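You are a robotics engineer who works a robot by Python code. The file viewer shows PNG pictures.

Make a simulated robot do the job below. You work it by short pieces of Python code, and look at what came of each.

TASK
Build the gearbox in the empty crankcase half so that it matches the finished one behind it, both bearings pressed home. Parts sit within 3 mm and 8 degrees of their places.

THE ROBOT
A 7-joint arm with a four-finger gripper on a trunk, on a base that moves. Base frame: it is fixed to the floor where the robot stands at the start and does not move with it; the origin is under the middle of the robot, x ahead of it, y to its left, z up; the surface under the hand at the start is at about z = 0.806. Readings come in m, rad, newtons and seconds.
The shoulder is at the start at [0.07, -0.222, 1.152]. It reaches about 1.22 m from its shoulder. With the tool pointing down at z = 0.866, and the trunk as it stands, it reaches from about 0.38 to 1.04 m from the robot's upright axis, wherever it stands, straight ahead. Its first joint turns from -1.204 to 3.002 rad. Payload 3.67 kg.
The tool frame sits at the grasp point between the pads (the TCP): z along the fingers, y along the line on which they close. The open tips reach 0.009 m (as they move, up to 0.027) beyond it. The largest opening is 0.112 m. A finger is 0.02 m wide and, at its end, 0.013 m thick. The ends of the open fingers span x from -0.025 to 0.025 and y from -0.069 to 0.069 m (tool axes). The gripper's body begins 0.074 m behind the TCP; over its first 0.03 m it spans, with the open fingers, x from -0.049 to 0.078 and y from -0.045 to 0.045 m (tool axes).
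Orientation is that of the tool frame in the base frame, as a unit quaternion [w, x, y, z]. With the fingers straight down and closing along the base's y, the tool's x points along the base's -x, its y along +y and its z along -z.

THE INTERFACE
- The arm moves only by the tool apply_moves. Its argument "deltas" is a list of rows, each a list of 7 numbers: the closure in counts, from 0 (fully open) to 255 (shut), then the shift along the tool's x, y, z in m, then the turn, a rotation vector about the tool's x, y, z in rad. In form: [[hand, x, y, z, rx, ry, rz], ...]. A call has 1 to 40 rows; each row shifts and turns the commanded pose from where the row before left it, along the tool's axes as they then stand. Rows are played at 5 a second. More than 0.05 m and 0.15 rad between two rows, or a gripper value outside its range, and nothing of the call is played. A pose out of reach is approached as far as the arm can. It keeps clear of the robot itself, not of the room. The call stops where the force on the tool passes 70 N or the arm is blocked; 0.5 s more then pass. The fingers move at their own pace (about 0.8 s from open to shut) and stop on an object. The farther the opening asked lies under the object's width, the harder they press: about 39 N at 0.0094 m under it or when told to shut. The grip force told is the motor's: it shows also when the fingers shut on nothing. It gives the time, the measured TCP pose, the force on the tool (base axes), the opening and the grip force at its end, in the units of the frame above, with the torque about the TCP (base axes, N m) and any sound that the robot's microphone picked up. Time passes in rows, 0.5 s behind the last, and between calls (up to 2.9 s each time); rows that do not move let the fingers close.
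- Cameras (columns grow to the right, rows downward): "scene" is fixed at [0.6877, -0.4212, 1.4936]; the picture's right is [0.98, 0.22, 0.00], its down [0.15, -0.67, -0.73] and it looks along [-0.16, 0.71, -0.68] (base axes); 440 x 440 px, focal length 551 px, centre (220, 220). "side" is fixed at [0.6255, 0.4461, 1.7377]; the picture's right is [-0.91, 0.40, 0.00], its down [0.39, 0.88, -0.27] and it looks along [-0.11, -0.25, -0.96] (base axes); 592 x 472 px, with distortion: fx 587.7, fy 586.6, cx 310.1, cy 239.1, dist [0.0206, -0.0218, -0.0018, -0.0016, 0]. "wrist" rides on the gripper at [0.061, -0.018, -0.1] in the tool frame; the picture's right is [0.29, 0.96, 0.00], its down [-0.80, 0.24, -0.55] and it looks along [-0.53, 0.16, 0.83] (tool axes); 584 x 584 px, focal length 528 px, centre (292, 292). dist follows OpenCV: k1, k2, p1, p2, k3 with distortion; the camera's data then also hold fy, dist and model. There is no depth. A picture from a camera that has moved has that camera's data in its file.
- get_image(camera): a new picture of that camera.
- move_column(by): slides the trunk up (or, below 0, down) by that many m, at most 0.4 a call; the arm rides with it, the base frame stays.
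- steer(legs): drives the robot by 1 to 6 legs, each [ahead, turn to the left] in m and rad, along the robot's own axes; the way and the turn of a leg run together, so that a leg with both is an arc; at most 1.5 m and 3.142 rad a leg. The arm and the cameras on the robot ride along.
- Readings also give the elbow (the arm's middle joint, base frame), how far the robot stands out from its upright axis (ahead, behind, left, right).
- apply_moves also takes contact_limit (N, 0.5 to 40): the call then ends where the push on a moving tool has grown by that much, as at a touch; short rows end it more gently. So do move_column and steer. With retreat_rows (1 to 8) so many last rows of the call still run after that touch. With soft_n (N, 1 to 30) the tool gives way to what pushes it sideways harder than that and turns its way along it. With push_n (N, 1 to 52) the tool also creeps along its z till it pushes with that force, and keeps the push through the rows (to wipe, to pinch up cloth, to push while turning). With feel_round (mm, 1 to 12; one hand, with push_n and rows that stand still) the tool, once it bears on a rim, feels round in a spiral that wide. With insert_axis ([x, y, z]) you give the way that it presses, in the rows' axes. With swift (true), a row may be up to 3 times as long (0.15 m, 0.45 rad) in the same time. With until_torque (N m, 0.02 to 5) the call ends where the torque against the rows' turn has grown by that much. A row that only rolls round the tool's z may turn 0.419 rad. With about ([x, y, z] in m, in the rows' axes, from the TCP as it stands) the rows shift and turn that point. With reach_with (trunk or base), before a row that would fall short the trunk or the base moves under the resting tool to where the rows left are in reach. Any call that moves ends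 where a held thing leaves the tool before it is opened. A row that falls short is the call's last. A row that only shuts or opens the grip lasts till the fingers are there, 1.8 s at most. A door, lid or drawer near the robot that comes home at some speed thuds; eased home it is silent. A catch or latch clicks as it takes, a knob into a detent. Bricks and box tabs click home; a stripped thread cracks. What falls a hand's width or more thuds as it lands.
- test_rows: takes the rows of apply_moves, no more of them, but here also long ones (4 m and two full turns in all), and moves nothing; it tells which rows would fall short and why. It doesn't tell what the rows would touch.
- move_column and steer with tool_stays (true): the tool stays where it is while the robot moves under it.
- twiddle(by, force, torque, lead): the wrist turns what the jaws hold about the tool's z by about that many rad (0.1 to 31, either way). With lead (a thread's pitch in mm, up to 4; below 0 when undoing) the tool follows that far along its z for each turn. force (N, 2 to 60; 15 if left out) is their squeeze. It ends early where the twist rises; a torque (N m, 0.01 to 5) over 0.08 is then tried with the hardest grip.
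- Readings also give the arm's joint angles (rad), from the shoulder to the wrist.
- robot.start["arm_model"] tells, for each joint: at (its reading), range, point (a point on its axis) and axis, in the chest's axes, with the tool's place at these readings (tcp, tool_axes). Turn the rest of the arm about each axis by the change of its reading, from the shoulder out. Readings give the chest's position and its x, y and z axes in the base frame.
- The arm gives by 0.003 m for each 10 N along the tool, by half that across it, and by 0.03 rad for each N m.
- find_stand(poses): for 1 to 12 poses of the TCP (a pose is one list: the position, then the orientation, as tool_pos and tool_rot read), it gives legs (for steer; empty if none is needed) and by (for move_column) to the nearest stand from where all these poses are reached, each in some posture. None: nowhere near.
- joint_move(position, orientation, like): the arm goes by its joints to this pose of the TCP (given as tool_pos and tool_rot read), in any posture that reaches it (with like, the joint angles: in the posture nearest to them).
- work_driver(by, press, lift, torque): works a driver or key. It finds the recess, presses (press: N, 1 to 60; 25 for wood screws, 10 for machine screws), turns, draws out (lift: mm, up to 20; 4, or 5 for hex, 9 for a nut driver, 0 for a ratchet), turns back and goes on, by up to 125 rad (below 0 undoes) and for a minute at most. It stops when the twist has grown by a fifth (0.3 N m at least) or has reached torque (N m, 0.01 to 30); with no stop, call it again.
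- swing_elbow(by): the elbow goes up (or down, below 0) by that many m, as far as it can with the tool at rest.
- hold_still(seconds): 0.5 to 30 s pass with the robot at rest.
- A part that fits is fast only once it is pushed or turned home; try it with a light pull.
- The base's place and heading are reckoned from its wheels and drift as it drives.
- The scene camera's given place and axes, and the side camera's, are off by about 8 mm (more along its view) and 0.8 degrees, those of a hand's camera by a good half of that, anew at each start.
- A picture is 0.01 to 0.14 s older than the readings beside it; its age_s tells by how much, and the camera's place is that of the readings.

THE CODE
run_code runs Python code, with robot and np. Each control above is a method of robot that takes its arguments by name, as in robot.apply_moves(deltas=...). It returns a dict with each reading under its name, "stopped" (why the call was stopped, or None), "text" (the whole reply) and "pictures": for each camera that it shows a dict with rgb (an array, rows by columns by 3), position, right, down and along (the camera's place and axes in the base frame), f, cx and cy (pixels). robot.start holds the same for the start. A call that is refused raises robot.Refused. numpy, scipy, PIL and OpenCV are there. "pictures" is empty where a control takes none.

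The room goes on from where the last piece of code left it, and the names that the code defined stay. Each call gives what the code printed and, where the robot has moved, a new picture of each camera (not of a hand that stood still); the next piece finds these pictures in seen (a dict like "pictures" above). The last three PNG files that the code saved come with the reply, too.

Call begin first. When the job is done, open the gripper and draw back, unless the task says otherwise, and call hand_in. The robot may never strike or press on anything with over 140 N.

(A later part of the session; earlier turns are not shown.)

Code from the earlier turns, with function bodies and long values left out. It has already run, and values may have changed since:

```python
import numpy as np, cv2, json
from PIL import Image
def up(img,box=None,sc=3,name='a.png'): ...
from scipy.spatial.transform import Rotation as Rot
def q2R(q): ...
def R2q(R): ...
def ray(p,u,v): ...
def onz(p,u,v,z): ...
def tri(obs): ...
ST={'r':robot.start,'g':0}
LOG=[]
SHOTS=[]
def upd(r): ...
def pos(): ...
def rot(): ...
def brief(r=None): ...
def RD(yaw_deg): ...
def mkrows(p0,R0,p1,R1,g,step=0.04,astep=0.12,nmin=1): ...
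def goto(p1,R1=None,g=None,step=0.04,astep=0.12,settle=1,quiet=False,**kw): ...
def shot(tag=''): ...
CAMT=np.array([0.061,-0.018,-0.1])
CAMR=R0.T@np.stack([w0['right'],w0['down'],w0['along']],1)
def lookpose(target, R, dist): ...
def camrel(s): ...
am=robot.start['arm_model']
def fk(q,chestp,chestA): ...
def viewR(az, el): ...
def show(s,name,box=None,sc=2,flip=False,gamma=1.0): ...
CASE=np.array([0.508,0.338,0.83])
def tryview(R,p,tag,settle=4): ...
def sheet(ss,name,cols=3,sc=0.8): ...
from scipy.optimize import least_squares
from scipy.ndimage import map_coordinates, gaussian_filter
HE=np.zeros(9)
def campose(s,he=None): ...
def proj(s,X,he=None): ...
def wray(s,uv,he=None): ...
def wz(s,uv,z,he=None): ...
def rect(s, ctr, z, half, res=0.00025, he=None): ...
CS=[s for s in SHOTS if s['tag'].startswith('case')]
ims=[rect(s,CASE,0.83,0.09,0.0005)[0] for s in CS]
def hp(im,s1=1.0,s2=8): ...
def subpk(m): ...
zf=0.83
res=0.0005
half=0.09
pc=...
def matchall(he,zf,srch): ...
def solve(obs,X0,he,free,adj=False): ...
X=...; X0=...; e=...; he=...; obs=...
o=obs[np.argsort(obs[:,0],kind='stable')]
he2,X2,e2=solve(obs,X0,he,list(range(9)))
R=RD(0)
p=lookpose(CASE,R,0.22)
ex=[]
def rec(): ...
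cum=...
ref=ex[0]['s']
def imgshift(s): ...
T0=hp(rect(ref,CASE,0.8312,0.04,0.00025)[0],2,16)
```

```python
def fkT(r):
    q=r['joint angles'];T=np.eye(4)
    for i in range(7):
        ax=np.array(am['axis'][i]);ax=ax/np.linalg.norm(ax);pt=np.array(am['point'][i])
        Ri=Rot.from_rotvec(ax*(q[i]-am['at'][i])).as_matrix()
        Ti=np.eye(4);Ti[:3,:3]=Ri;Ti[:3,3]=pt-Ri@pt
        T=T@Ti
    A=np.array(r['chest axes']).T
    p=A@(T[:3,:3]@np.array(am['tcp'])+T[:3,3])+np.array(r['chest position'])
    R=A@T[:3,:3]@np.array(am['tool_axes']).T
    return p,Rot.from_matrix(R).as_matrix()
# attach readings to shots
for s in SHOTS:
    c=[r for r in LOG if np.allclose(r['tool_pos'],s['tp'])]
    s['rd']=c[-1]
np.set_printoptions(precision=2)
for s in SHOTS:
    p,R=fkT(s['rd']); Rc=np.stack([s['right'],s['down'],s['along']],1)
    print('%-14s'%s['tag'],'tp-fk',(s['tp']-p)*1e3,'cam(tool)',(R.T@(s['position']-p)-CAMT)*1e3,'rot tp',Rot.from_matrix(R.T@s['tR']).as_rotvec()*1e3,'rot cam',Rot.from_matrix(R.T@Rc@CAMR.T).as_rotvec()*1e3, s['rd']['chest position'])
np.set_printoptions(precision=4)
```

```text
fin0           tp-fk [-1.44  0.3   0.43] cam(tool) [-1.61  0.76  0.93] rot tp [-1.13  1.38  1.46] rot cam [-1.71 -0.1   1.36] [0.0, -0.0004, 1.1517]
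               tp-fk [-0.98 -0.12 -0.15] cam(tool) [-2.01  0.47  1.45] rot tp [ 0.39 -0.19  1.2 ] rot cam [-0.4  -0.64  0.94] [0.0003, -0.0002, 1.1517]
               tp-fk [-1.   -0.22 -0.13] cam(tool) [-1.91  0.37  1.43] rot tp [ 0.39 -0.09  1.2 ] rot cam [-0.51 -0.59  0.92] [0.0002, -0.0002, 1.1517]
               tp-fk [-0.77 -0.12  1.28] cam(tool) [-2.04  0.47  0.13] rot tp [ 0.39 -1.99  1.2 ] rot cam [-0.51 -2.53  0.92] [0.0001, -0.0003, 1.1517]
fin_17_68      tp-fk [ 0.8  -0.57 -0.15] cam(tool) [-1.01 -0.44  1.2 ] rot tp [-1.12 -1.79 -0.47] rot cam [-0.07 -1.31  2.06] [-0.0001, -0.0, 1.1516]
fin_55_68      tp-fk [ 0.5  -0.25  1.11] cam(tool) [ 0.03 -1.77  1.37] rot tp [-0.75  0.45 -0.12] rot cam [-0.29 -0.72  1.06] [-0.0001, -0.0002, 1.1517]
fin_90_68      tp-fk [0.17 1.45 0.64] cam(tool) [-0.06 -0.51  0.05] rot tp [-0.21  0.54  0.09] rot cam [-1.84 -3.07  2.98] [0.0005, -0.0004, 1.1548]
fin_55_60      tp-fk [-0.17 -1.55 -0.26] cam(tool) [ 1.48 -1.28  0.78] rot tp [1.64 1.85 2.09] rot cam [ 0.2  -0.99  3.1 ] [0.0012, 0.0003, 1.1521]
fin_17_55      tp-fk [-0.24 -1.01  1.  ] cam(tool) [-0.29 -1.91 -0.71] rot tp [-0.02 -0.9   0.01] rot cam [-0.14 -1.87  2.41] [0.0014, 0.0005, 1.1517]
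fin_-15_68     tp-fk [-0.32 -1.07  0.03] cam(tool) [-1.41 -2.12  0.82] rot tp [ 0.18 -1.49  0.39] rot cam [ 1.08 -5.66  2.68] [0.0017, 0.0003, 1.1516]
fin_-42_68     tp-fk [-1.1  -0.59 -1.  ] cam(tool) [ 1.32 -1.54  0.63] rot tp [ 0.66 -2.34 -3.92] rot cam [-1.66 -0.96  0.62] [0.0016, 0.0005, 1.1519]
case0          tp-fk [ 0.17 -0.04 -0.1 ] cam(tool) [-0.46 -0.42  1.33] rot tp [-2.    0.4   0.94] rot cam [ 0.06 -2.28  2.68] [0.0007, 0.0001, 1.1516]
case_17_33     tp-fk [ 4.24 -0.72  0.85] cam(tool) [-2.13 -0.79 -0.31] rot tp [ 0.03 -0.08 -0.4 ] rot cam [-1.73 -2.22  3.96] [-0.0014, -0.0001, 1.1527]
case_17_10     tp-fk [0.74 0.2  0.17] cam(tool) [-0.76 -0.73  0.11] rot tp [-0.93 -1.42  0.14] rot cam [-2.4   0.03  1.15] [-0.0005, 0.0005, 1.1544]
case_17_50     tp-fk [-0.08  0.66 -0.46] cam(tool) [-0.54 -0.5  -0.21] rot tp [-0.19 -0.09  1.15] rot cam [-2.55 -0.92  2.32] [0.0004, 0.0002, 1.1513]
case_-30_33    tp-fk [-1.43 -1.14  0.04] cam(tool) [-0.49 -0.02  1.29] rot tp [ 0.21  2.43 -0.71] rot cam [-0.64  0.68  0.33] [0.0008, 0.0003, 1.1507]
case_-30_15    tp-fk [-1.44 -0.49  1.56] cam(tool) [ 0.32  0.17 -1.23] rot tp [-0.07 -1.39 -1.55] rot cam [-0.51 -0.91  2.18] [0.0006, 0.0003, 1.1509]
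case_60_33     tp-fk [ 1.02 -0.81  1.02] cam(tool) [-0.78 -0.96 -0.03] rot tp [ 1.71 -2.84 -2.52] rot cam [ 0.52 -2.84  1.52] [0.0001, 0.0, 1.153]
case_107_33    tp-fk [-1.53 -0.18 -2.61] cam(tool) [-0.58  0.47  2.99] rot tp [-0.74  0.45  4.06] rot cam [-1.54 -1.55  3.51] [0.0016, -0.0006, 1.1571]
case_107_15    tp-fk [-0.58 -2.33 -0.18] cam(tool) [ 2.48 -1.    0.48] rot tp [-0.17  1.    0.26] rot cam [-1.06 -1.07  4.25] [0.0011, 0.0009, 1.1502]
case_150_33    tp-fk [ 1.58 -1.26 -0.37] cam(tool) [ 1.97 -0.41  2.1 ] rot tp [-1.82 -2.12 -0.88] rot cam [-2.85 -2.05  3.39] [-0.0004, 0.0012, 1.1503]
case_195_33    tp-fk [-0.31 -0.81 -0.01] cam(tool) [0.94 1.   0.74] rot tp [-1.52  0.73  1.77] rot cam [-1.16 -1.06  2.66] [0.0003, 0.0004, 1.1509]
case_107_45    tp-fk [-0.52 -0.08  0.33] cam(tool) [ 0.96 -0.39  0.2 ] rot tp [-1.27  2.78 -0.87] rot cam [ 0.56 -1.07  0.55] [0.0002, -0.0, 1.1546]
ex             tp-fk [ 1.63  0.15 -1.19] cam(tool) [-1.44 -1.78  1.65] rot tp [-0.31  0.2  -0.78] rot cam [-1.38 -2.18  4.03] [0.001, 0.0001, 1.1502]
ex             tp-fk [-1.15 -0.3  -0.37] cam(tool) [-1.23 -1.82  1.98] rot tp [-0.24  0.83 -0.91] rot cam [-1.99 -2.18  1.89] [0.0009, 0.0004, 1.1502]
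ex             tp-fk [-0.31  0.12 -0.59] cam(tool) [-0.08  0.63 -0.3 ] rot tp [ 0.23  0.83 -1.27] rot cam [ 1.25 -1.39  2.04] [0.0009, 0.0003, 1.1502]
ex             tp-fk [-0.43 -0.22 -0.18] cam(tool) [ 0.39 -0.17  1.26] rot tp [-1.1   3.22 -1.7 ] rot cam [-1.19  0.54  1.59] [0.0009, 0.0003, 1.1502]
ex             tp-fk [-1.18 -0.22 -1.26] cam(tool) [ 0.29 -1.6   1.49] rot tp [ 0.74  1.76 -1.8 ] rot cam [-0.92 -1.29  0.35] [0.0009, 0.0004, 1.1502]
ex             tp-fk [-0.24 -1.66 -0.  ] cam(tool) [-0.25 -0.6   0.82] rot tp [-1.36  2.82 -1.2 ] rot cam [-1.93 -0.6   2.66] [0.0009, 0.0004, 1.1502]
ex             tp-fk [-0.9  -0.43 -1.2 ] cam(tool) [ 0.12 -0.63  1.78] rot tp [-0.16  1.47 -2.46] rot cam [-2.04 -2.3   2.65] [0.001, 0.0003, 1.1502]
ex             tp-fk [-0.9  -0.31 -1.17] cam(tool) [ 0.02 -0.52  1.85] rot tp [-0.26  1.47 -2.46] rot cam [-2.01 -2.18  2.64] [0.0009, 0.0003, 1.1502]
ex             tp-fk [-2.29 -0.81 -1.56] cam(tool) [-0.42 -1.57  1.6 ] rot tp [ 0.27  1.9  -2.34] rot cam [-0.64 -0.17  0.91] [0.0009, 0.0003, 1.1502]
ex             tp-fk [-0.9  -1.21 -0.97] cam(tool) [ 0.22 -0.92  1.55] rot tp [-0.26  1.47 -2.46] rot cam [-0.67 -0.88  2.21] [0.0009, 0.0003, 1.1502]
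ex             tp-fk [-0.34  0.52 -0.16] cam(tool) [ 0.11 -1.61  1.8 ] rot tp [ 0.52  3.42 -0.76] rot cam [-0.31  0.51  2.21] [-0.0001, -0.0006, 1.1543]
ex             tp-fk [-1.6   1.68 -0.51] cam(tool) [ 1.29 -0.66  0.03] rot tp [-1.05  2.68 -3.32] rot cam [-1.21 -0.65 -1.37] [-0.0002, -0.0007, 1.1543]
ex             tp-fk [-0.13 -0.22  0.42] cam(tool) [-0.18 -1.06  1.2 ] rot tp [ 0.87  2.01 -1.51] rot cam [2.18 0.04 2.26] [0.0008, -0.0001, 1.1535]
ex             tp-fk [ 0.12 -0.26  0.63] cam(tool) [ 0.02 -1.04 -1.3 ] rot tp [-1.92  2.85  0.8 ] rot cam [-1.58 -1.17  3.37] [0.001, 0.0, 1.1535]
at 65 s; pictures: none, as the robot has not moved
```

```python
d_t=[];d_r=[]
for s in SHOTS[3:]:
    p,R=fkT(s['rd']); Rc=np.stack([s['right'],s['down'],s['along']],1)
    d_t.append(R.T@(s['position']-p)); d_r.append(Rot.from_matrix(R.T@Rc).as_quat())
NT=np.mean(d_t,0); NR=Rot.from_quat(d_r).mean().as_matrix(); print(NT,NR)
def fuse(r,s=None):
    p1,R1=fkT(r); ps=[p1,np.array(r['tool_pos'])]; Rs=[R1,q2R(r['tool_rot'])]; w=[2.2,1]; wr=[2.5,1]
    if s is not None:
        Rc=np.stack([s['right'],s['down'],s['along']],1)@NR.T
        Rs.append(Rc); wr.append(1.3); ps.append(s['position']-R1@NT); w.append(1)
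    R=Rot.from_matrix(np.array(Rs)).mean(weights=wr).as_matrix()
    return np.average(ps,0,weights=w),R
for s in SHOTS: s['P'],s['R']=fuse(s['rd'],s)
def campose(s,he=None):
    he=HE if he is None else he
    P_,R_=s['P'],s['R']
    if 'adj' in s:
        P_=P_+s['adj'][:3]; R_=Rot.from_rotvec(s['adj'][3:]).as_matrix()@R_
    R=R_@NR
    c=P_+R_@NT+R@he[:3]
    R=R@Rot.from_rotvec(he[3:6]).as_matrix()
    return c,R,s['f']*(1+he[6]),s['cx']-0.5+he[7],s['cy']-0.5+he[8]
CS=[s for s in SHOTS if s['tag'].startswith('case')]+[ex[i]['s'] for i in (0,5,10,12)]
def solve2(obs,X0,he,free,sp=0.0004,sr=0.0008,spx=0.3):
    nv=len(CS);nf=len(free)
    def unpack(x):
        h=he.copy();h[free]=x[:nf]; z=x[nf]
        for v in range(nv): CS[v]['adj']=x[nf+1+6*v:nf+7+6*v].copy()
        X=np.c_[x[nf+1+6*nv:].reshape(-1,2),np.full(len(X0),z)]; return h,X
    def f(x):
        h,X=unpack(x);out=[]
        for v in range(nv):
            o=obs[obs[:,0]==v]
            out.append((proj(CS[v],X[o[:,1].astype(int)],h)-o[:,2:]).ravel()/spx)
        out.append((x[nf+1:nf+1+6*nv].reshape(-1,6)/[sp,sp,sp,sr,sr,sr]).ravel())
        return np.concatenate(out)
    x0=np.r_[he[free],X0[0,2],np.zeros(6*nv),X0[:,:2].ravel()]
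    r=least_squares(f,x0,loss='soft_l1',f_scale=2,x_scale='jac')
    h,X=unpack(r.x); cov=np.linalg.inv(r.jac.T@r.jac)
    return h,X,r.fun[:2*len(obs)].reshape(-1,2)*spx,np.sqrt(np.diag(cov))[:nf+1]
he=HE.copy();zf=0.8312
for it in range(2):
    obs,X0=matchall(he,zf,6)
    he,X,e,sd_=solve2(obs,X0,he,[0,1,2,3,4,5]); zf=X[0,2]; print(len(obs),he,zf,e.std(0),np.median(np.abs(e)),sd_)
for s in CS: print(s['tag'],np.round(s['adj']*1e3,2))
he2,X2,e2,sd2=solve2(obs,X0,he,[0,1,2,3,4,5,6]); print(he2,X2[0,2],np.median(np.abs(e2)),sd2)
he,X,e,sd_=solve2(obs,X0,he,[0,1,2,3,4,5]); HE[:]=he
```

```text
[ 0.0609 -0.0188 -0.0992] [[ 0.2882 -0.797  -0.5308]
 [ 0.9576  0.24    0.1596]
 [ 0.0002 -0.5543  0.8323]]
284 [ 0.0012  0.0018 -0.0042 -0.0055 -0.0026  0.0026  0.      0.      0.    ] 0.8298850466296004 [0.2837 0.2639] 0.08299348908285253 [0.0006 0.0005 0.0013 0.0008 0.0021 0.0029 0.0007]
283 [ 0.0012  0.0015 -0.0034 -0.0062 -0.0027  0.0039  0.      0.      0.    ] 0.8296844799606232 [0.2995 0.3104] 0.07457492034046709 [0.0006 0.0005 0.0013 0.0008 0.0021 0.003  0.0008]
case0 [-0.11 -0.33  0.51 -0.09 -0.17  0.02]
case_17_33 [ 0.34  0.48  0.07  0.12  0.12 -0.3 ]
case_17_10 [ 1.19 -0.36  0.31 -0.13 -0.43 -0.47]
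case_17_50 [-0.18  0.16  0.23  0.22 -0.23  0.37]
case_-30_33 [-0.09 -0.3   0.   -0.1   0.05 -0.48]
case_-30_15 [ 0.04  0.28  0.12  0.23 -0.12 -0.25]
case_60_33 [ 0.16  0.04 -0.27 -0.37  0.1   0.67]
case_107_33 [-0.62  0.16 -0.67 -0.06  0.25  0.09]
case_107_15 [ 0.11 -0.22 -0.42 -0.14 -0.28  0.62]
case_150_33 [ 0.29 -0.28 -0.44 -0.79 -0.35  0.03]
case_195_33 [ 0.14 -0.02  0.07 -0.13  0.2   0.14]
case_107_45 [ 0.01  0.81  0.28  0.2  -0.51  0.28]
ex [-0.4  -0.24  0.47 -0.09 -0.29 -0.2 ]
ex [-0.57 -0.09  0.01  0.21 -0.36 -0.36]
ex [ 0.24  0.31 -0.14  0.04  0.22 -0.23]
ex [-0.28 -0.15 -0.22 -0.32  0.1   0.12]
[ 0.0012  0.0015 -0.0034 -0.0062 -0.0027  0.0039 -0.0007  0.      0.    ] 0.8296875113223904 0.07403824222171806 [0.0006 0.0005 0.0013 0.0008 0.0021 0.003  0.0044 0.0008]
at 65 s; pictures: none, as the robot has not moved
```

```python
ZF=zf
def gray(s):
    if 'g' not in s: s['g']=gaussian_filter(s['rgb'].astype(np.float32),(0.6,0.6,0))
    return s['g']
def circ(c,r,th): return np.stack([c[0]+r*np.cos(th),c[1]+r*np.sin(th),np.full(len(th),c[2])],-1)
def edges(s,c,r,srch,pol=0,n=72,side=None,thr=3,chan=None):
    # side: None all, 'near'/'far' half with respect to the camera
    th=np.linspace(0,2*np.pi,n,endpoint=False)
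    cam=campose(s)[0]; a0=np.arctan2(cam[1]-c[1],cam[0]-c[0])
    if side=='near': th=th[np.cos(th-a0)>-0.05]
    elif side=='far': th=th[np.cos(th-a0)<0.05]
    elif side is not None: th=th[side(th,a0)]
    uv=proj(s,circ(c,r,th)); t=proj(s,circ(c,r,th+0.01))-proj(s,circ(c,r,th-0.01)); t/=np.linalg.norm(t,axis=1,keepdims=True)
    nr=np.stack([t[:,1],-t[:,0]],1); nr*=np.sign(((proj(s,circ(c,r*1.1,th))-uv)*nr).sum(1))[:,None]
    d=np.arange(-srch-0.5,srch+0.51,0.25)
    pts=uv[:,None]+nr[:,None]*d[None,:,None]
    G=gray(s)
    if chan is None: pr=np.stack([map_coordinates(G[...,k],[pts[...,1],pts[...,0]],order=1,mode='nearest') for k in range(3)],-1)
    else: pr=map_coordinates(G@np.array(chan,np.float32),[pts[...,1],pts[...,0]],order=1,mode='nearest')[...,None]
    g=(pr[:,4:]-pr[:,:-4]); dd=d[2:-2]
    sc=np.sqrt((g**2).mean(-1)) if pol==0 else pol*g.mean(-1)
    out=[]
    for i in range(len(th)):
        j=sc[i].argmax()
        if j in (0,len(dd)-1) or sc[i,j]<thr or not(3<uv[i,0]<580 and 3<uv[i,1]<580): continue
        a,b,c_=sc[i,j-1:j+2]; o=0.5*(a-c_)/(a-2*b+c_-1e-9)
        out.append(uv[i]+nr[i]*(dd[j]+o*0.25))
    return np.array(out).reshape(-1,2)
def fitc(ss,c,r,free='xyzr',pol=0,srch=(5,2.5,1.5),side=None,thr=3,chan=None,verbose=True):
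    x=np.array([*c,r],float); idx=['xyzr'.index(k) for k in free]
    for sr in srch:
        E=[edges(s,x[:3],x[3],sr,pol,side=side,thr=thr,chan=chan) for s in ss]
        def f(v):
            y=x.copy();y[idx]=v;out=[]
            for s,e in zip(ss,E):
                if len(e): out.append((np.linalg.norm(wz(s,e,y[2])[:,:2]-y[:2],axis=1)-y[3])*1e3)
            return np.concatenate(out)
        r_=least_squares(f,x[idx],loss='cauchy',f_scale=0.15,x_scale=1e-3); x[idx]=r_.x
    if verbose: print('circle',np.round(x*1e3,2),'n',len(r_.fun),'med',np.median(np.abs(r_.fun)).round(3))
    return x
def draw(s,circles,name,box=None,sc=3,gamma=0.7,pts=None,flip=False):
    img=(255*(s['rgb']/255.)**gamma).astype(np.uint8)
    x0,y0,x1,y1=box or (0,0,584,584)
    im=cv2.resize(np.ascontiguousarray(img[y0:y1,x0:x1]),None,fx=sc,fy=sc,interpolation=cv2.INTER_CUBIC)
    for c in circles:
        uv=(proj(s,circ(c[:3],c[3],np.linspace(0,2*np.pi,48,endpoint=False)))-[x0,y0]+0.5)*sc-0.5
        for u in uv: cv2.circle(im,(int(u[0]*16),int(u[1]*16)),14,(0,255,0),-1,cv2.LINE_AA,4)
    if pts is not None:
        for u in (proj(s,np.array(pts))-[x0,y0]+0.5)*sc-0.5: cv2.circle(im,(int(u[0]*16),int(u[1]*16)),30,(255,0,255),-1,cv2.LINE_AA,4)
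    if flip: im=im[::-1,::-1]
    if name: Image.fromarray(im).save(name)
    return im
s=CS[0]
G={}
for k,uv,r in [('pb',(248.5,252),0.0195),('ps',(344.5,247.5),0.017),('rod',(300.5,322),0.005),('drum',(303,363.5),0.0058)]:
    G[k]=fitc(CS,wz(s,uv,ZF),r,'xyzr',pol=1)
for k,r in [('pb',0.008),('ps',0.007)]:
    G[k+'h']=fitc(CS,G[k][:3]-[0,0,0.009],r,'xyzr',pol=1,srch=(7,4,2,1.5))
for k,uv in [('d1',(459,155)),('d2',(174,402))]:
    G[k+'o']=fitc(CS,wz(s,uv,ZF+0.014),0.009,'xyzr',pol=-1,srch=(6,3,2,1.5))
    G[k]=fitc(CS,G[k+'o'][:3],0.0055,'xyzr',pol=1,srch=(3,2,1.5))
draw(CS[0],G.values(),'a.png',(100,80,500,440)); draw(CS[7],G.values(),'b.png',(60,80,500,460))
```

```text
circle [494.15 310.28 829.43  20.17] n 1143 med 0.08
circle [477.97 355.12 829.45  17.7 ] n 1147 med 0.081
circle [527.18 347.55 829.55   5.14] n 1152 med 0.074
circle [555.25 357.66 829.56   6.13] n 1152 med 0.081
circle [494.15 310.31 820.7    8.5 ] n 1152 med 0.069
circle [477.98 355.13 820.7    7.52] n 1152 med 0.076
circle [416.89 383.7  840.41   9.32] n 1092 med 0.108
circle [416.78 383.46 839.61   5.45] n 927 med 0.18
circle [595.85 291.99 840.19   9.33] n 1069 med 0.133
circle [595.86 291.99 839.45   5.22] n 961 med 0.119
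at 65 s; pictures: a.png, b.png
```

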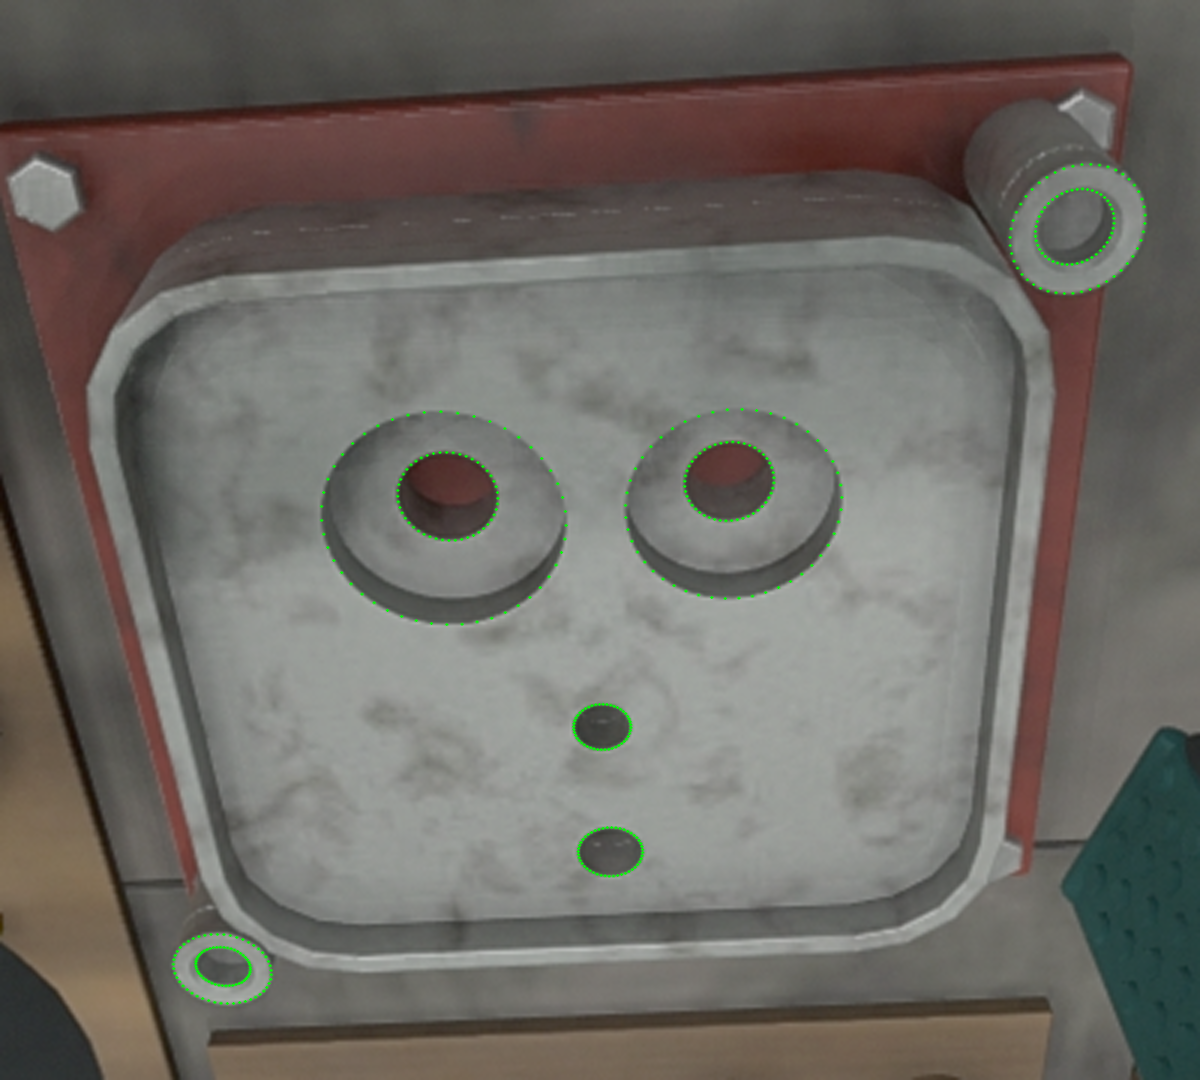

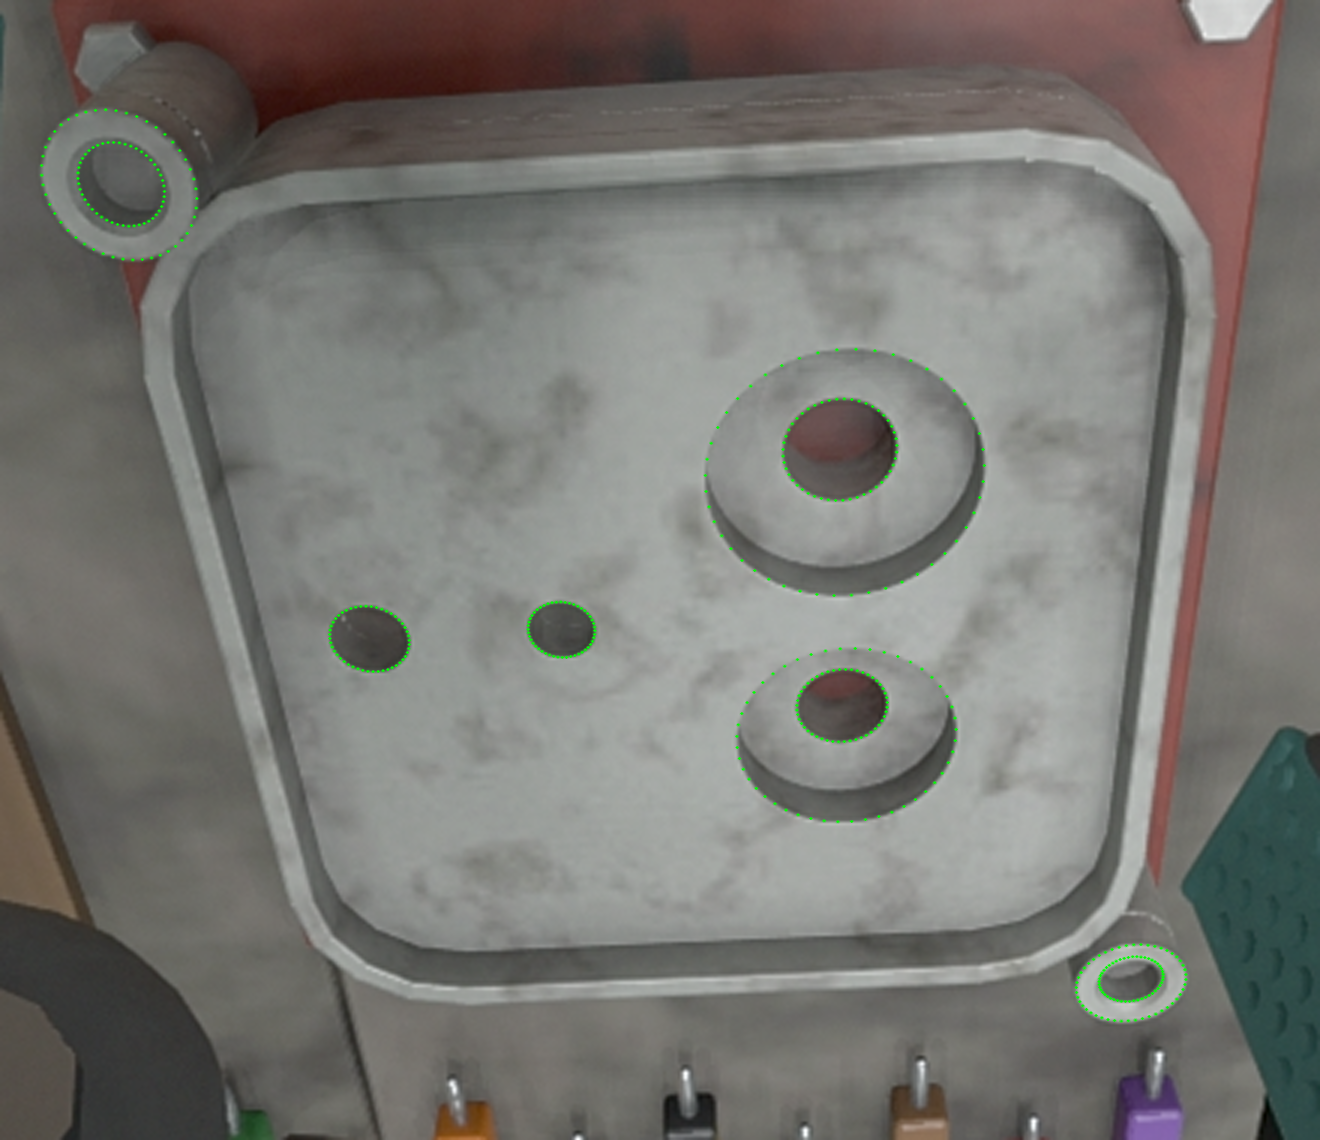

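```python
CMD={'p':np.mean([e_['s']['P']+e_['s'].get('adj',np.zeros(6))[:3]-e_['cum'] for e_ in ex],0),'R':Rot.from_matrix(np.array([e_['s']['R'] for e_ in ex])).mean().as_matrix()}
print(CMD)
def est(): return fuse(ST['r'])
def pos(): return est()[0]
def rot(): return est()[1]
def brief(r=None):
    r=r or ST['r']; p,R=fuse(r)
    print('t=%.1f p=%s dcmd=%s dR=%s F=%s T=%s w=%.4f gf=%s stop=%s'%(r['time'],np.round(p*1e3,1),np.round((p-CMD['p'])*1e3,1),np.round(np.degrees(Rot.from_matrix(R@CMD['R'].T).as_rotvec()),1),r['ft_force'],r['torque'],r['width'],r['grasp_force'],r.get('stopped')))
def sync(gain=1.0):
    p,R=est(); CMD['p']=CMD['p']+gain*(p-CMD['p'])
    CMD['R']=Rot.from_rotvec(gain*Rot.from_matrix(R@CMD['R'].T).as_rotvec()).as_matrix()@CMD['R']
BASEKEYS=('time:','tool_pos:','tool_rot:','ft_force:','torque:','width:','grasp_force:','joint angles:','elbow:','trunk travel','robot x','stands out','chest ','joints allow')
def extra(r):
    t=[l for l in r['text'].split('\n') if not l.startswith(BASEKEYS)]
    if t: print('   >>',' | '.join(t))
def goto(p1,R1=None,g=None,step=0.04,astep=0.12,settle=2,quiet=False,gain=0.15,**kw):
    p1=np.array(p1,float)
    if R1 is None: R1=CMD['R']
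    if g is None: g=ST['g']
    ST['g']=g
    rows=mkrows(CMD['p'],CMD['R'],p1,R1,g,step,astep)+[[g,0,0,0,0,0,0]]*settle
    while rows:
        r=upd(robot.apply_moves(deltas=rows[:40],**kw)); rows=rows[40:]
        if r['stopped']: break
    CMD['p']=p1.copy();CMD['R']=np.array(R1)
    if not quiet or r['stopped']: brief(r)
    extra(r)
    if r['stopped']: sync()
    elif gain: sync(gain)
    return r
def shot(tag=''):
    r=robot.get_image(camera='wrist')
    s=dict(r['pictures']['wrist']); s['rd']={k:v for k,v in ST['r'].items() if k!='pictures'}; s['tag']=tag; s['w']=ST['r']['width']
    s['P'],s['R']=fuse(s['rd'],s); s['cmd']=(CMD['p'].copy(),CMD['R'].copy())
    SHOTS.append(s); return s
def reach(p,R):
    t=robot.test_rows(deltas=[[0,*(CMD['R'].T@(np.array(p)-CMD['p'])),*Rot.from_matrix(CMD['R'].T@R).as_rotvec()]])
    t=robot.test_rows(deltas=mkrows(CMD['p'],CMD['R'],np.array(p),R,0)[:40])
    return 'every' in t['text'],t['text']
def tryview(R,p,tag,settle=3):
    ok,t=reach(p,R)
    if not ok: print(tag,p,t[:200]); return None
    r=goto(p,R,settle=settle,quiet=True)
    if r['stopped']: raise RuntimeError(r['text'])
    return shot(tag)
goto([0.47,0.26,0.98],RD(0))
ux=np.array([np.cos(np.radians(19.8)),np.sin(np.radians(19.8)),0]); uy=np.array([-ux[1],ux[0],0])
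TC=np.array([0.655,0.105,0.815])
for a,b in [(-0.08,0.09),(-0.08,0),(-0.08,-0.09),(0.02,-0.09),(0.02,0),(0.02,0.09),(0.11,0.09),(0.11,0),(0.11,-0.09)]:
    R=RD(3); tryview(R,lookpose(TC+a*ux+b*uy,R,0.25),'tray0')
sheet(SHOTS[-9:],'a.png',3,0.8)
```

```text
{'p': array([0.452 , 0.3214, 0.9137]), 'R': array([[-1.    , -0.0048,  0.0014],
       [-0.0048,  1.    ,  0.0018],
       [-0.0014,  0.0018, -1.    ]])}
t=65.9 p=[468.5 262.4 981.9] dcmd=[-1.5  2.4  1.9] dR=[-0.2  0.2 -0.2] F=[0.2, 0.2, 0.1] T=[0.0, 0.01, 0.0] w=0.1119 gf=0.1 stop=None
   >> mean force: [0.0, -0.97, 0.28]
   >> mean force: [0.34, -0.52, -0.42]
   >> mean force: [-0.19, -0.23, 0.19]
   >> mean force: [0.1, -0.49, 0.16]
   >> mean force: [0.41, -0.15, 0.11]
   >> mean force: [-0.31, 0.63, 0.17]
   >> mean force: [-0.37, 0.17, -0.15]
   >> mean force: [0.79, 0.04, 0.28]
   >> mean force: [0.1, -0.29, 0.13]
   >> mean force: [-0.02, -0.62, 0.12]
at 79 s; pictures: scene, wrist, side, a.png
```

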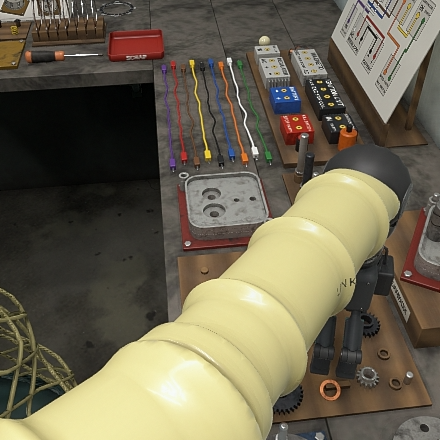

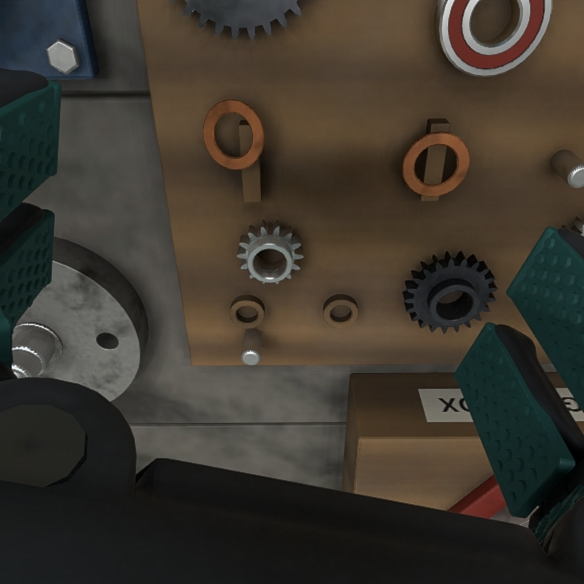

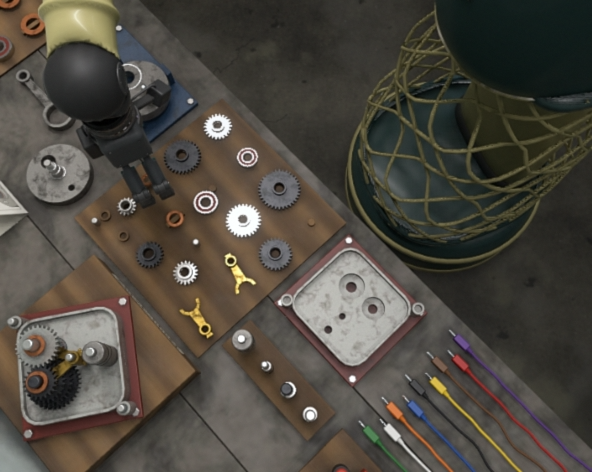

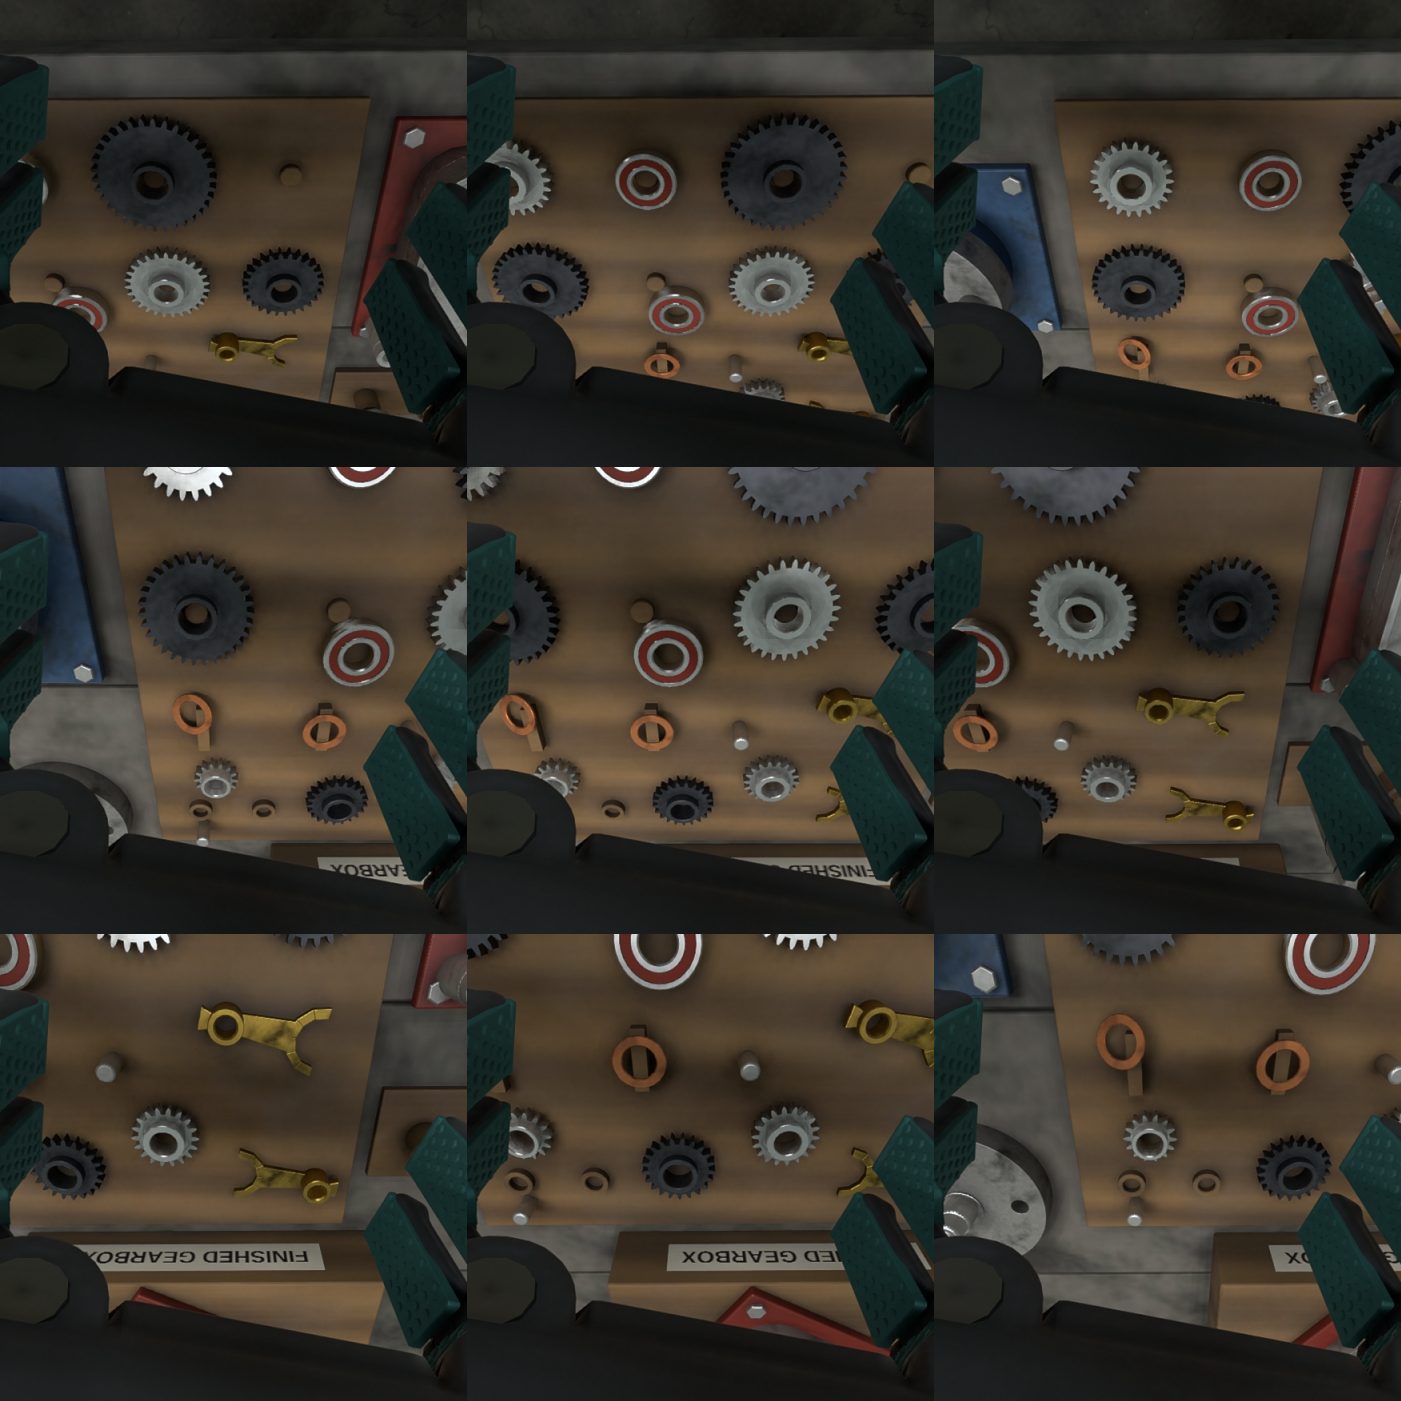

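```python
BASEKEYS=BASEKEYS+('mean force',)
for a,b in [(0.12,-0.09),(0.03,-0.09),(-0.07,-0.09),(-0.07,0.0),(0.03,0),(0.12,0),(0.12,0.1),(0.03,0.1),(-0.07,0.1)]:
    R=RD(93); tryview(R,lookpose(TC+a*ux+b*uy,R,0.25),'tray90')
sheet(SHOTS[-9:],'a.png',3,0.8)
RK=np.array([0.665,0.39,0.86])
goto([0.56,0.25,1.02],RD(45),quiet=True)
for az,el,d in [(20,62,0.25),(60,50,0.27),(20,33.6,0.28),(-15,50,0.27)]:
    R=viewR(az,el); tryview(R,lookpose(RK,R,d),'rack')
sheet(SHOTS[-4:],'b.png',2,1.2)
```

```text
at 104 s; pictures: scene, wrist, side, a.png, b.png
```

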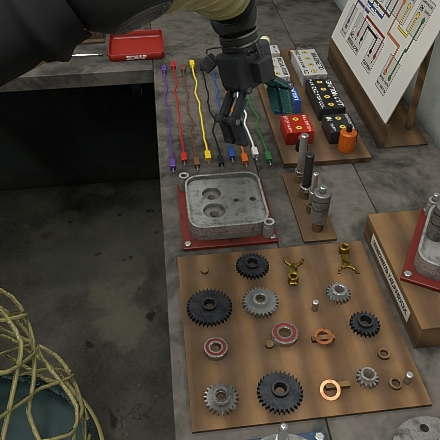

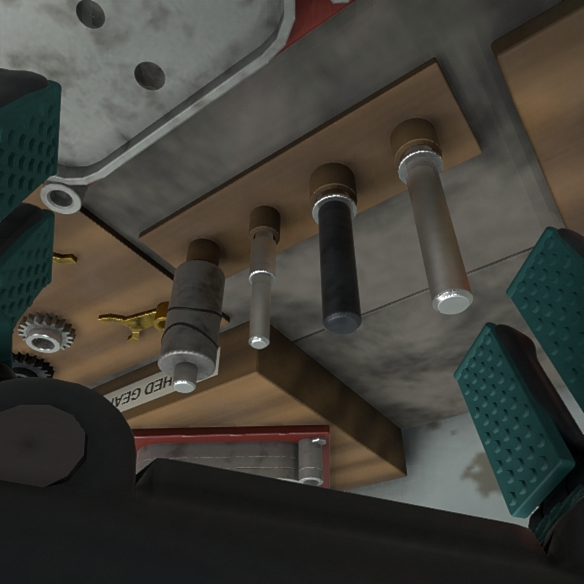

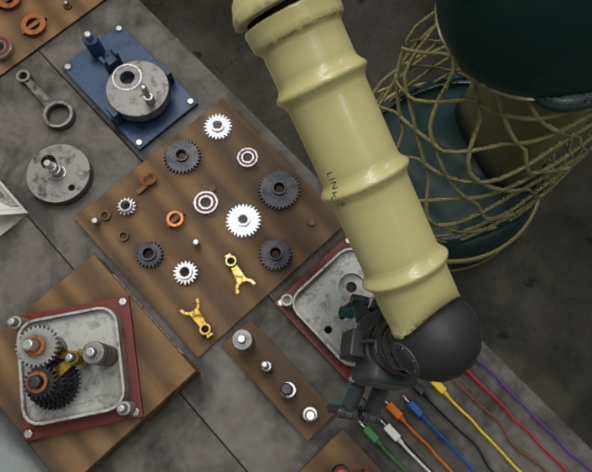

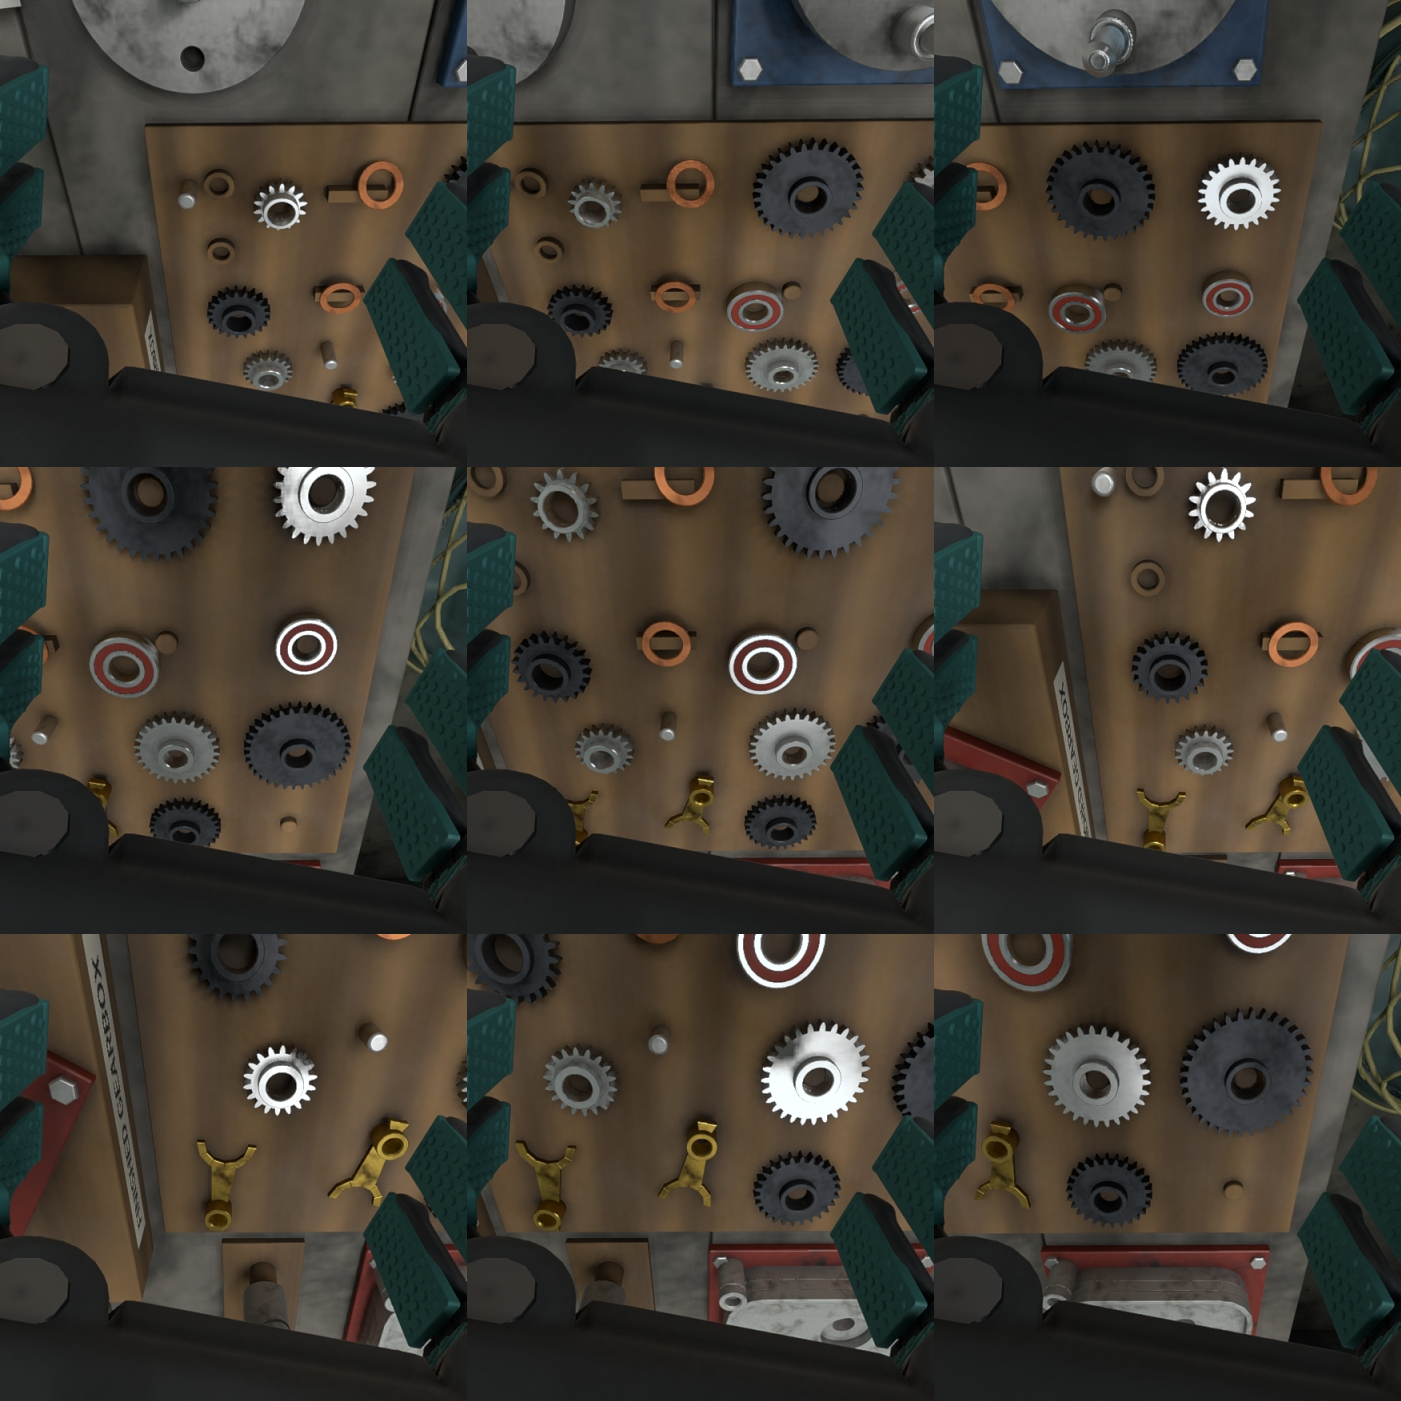

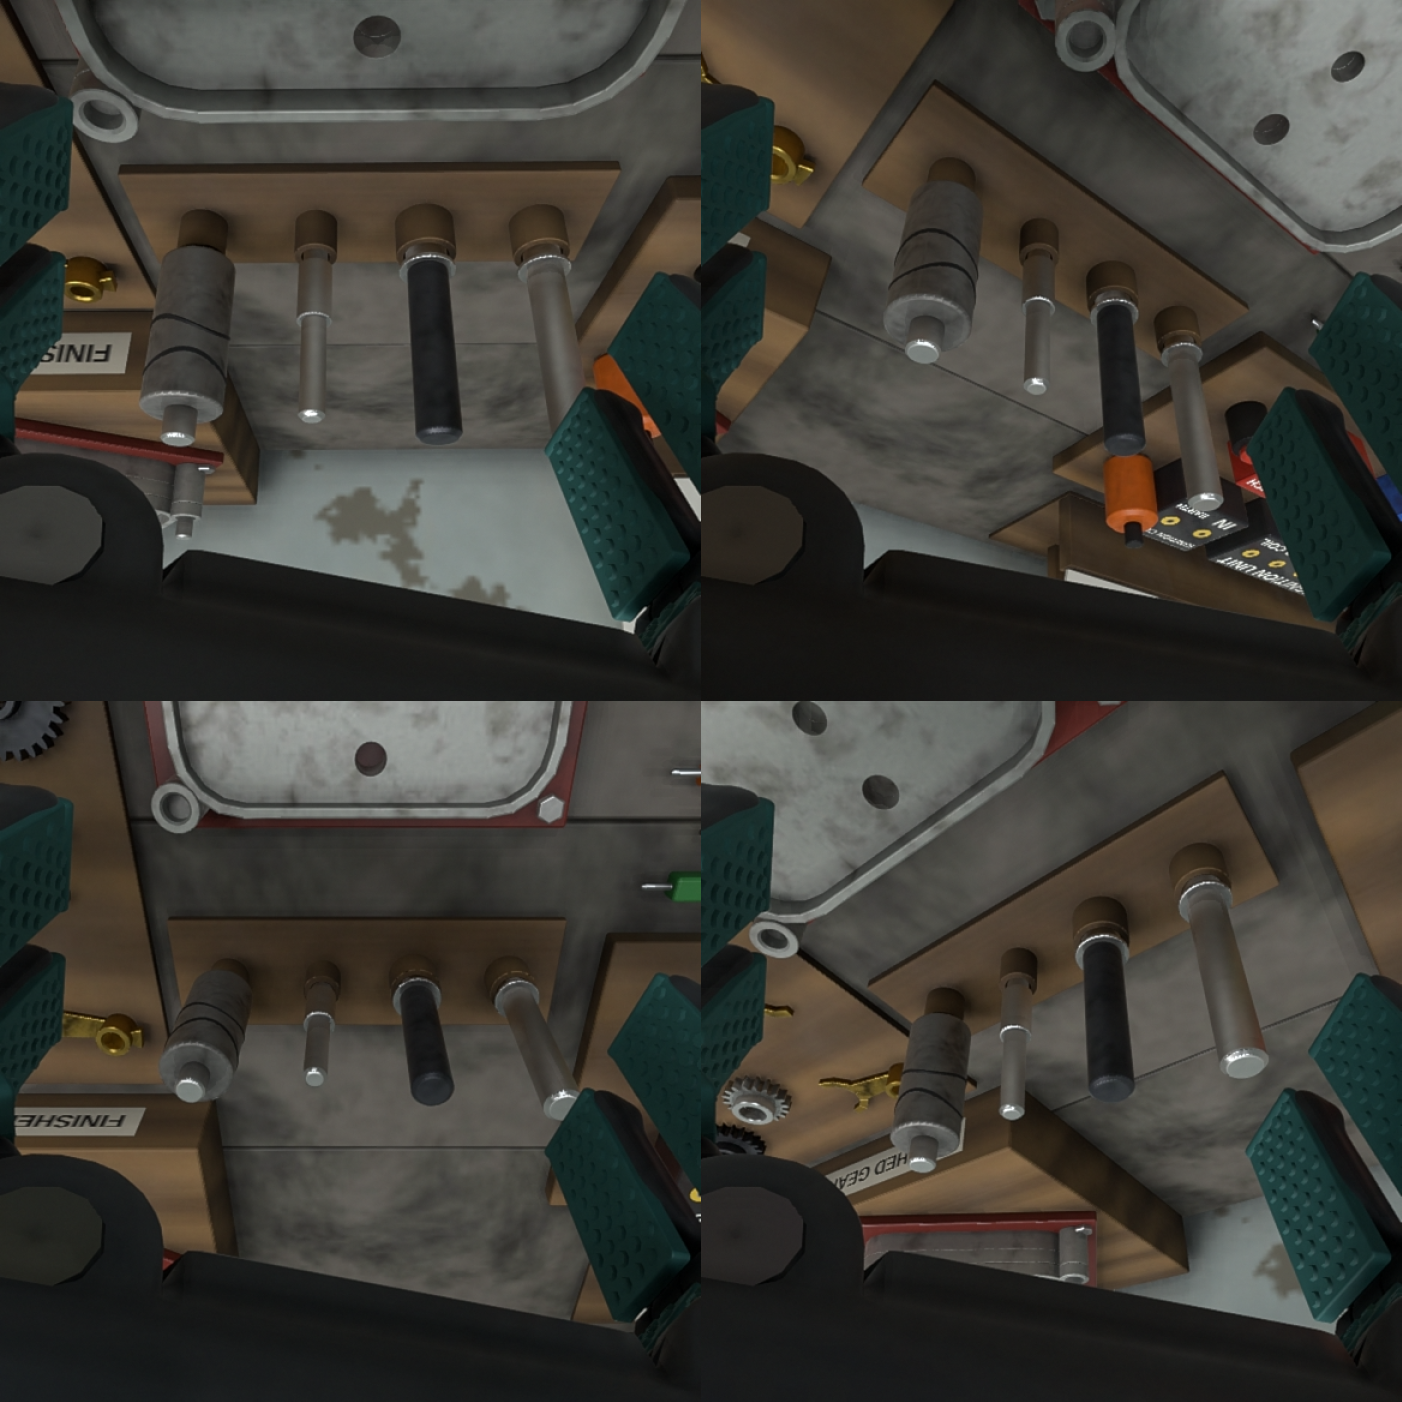

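```python
MASK=np.ones((584,584),np.uint8)
cv2.fillPoly(MASK,[np.array([(0,62),(66,76),(64,180),(58,280),(20,325),(18,372),(80,378),(130,410),(142,460),(160,452),(528,520),(500,510),(448,372),(488,316),(520,318),(502,290),(548,222),(584,230),(584,584),(0,584)],np.int32)],0)
def vis(s,c,r,mask=None):
    mask=MASK if mask is None else mask
    uv=proj(s,circ(c,r,np.linspace(0,6.28,16)))
    if (uv<4).any() or (uv>579).any(): return False
    return mask[uv[:,1].astype(int),uv[:,0].astype(int)].all()
TS=[s for s in SHOTS if s['tag'].startswith('tray')]
def t2uv(i,x,y): # coordinates in the contact sheet
    return np.array([(x-467*(i%3))/0.8,(y-467*(i//3))/0.8])
init={'D1':(1,785,182,0.824),'D2':(3,196,616,0.824),'D3':(5,1229,614,0.824),'D4':(7,679,1175,0.824),
      'S1':(8,1149,1143,0.824),'S2':(6,164,1143,0.824),'S3':(2,1131,186,0.824),'S4':(4,789,615,0.824),
      'Bb':(4,668,657,0.82),'Bs':(1,646,183,0.82),'W1':(7,640,1063,0.818),'W2':(8,1121,1043,0.815),'P1':(7,750,1071,0.83),'P2':(8,1134,1220,0.83),
      'F1':(6,226,1027,0.825),'F2':(6,320,1191,0.825)}
PT={}
for k,(i,x,y,z) in init.items(): PT[k]=wz(TS[i],t2uv(i,x,y),z)
def views(c,r,ss=None): return [s for s in (ss or TS) if vis(s,c,r)]
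def tiles(k,z,half=0.04,n=5,gamma=0.6,res=0.0003):
    c=PT[k]; vs=views(c,0.02); vs.sort(key=lambda s:np.linalg.norm(campose(s)[0]-c))
    ims=[(255*(rect(s,c,z,half,res)[0]/255.)**gamma).astype(np.uint8) for s in vs[:n]]
    while len(ims)<n: ims.append(ims[0]*0)
    return np.hstack(ims)
Image.fromarray(np.vstack([tiles(k,0.824) for k in ['D1','D2','D3','D4']])).save('a.png')
Image.fromarray(np.vstack([tiles(k,0.824) for k in ['S1','S2','S3','S4']])).save('b.png')
Image.fromarray(np.vstack([tiles(k,0.82) for k in ['Bb','Bs','W1','W2']])).save('c.png')
print(PT)
```

```text
{'D1': array([0.5323, 0.1076, 0.824 ]), 'D2': array([ 0.6605, -0.0098,  0.824 ]), 'D3': array([0.5811, 0.2084, 0.824 ]), 'D4': array([0.7663, 0.1313, 0.824 ]), 'S1': array([0.7746, 0.0387, 0.824 ]), 'S2': array([0.7246, 0.1839, 0.824 ]), 'S3': array([ 0.5855, -0.0368,  0.824 ]), 'S4': array([0.6077, 0.1358, 0.824 ]), 'Bb': array([0.6535, 0.0851, 0.82  ]), 'Bs': array([0.5599, 0.0376, 0.82  ]), 'W1': array([0.711 , 0.0926, 0.818 ]), 'W2': array([0.7286, 0.0086, 0.815 ]), 'P1': array([0.6925, 0.1438, 0.83  ]), 'P2': array([0.8266, 0.0461, 0.83  ]), 'F1': array([0.6527, 0.1957, 0.825 ]), 'F2': array([0.7255, 0.2801, 0.825 ])}
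at 104 s; pictures: a.png, b.png, c.png
```

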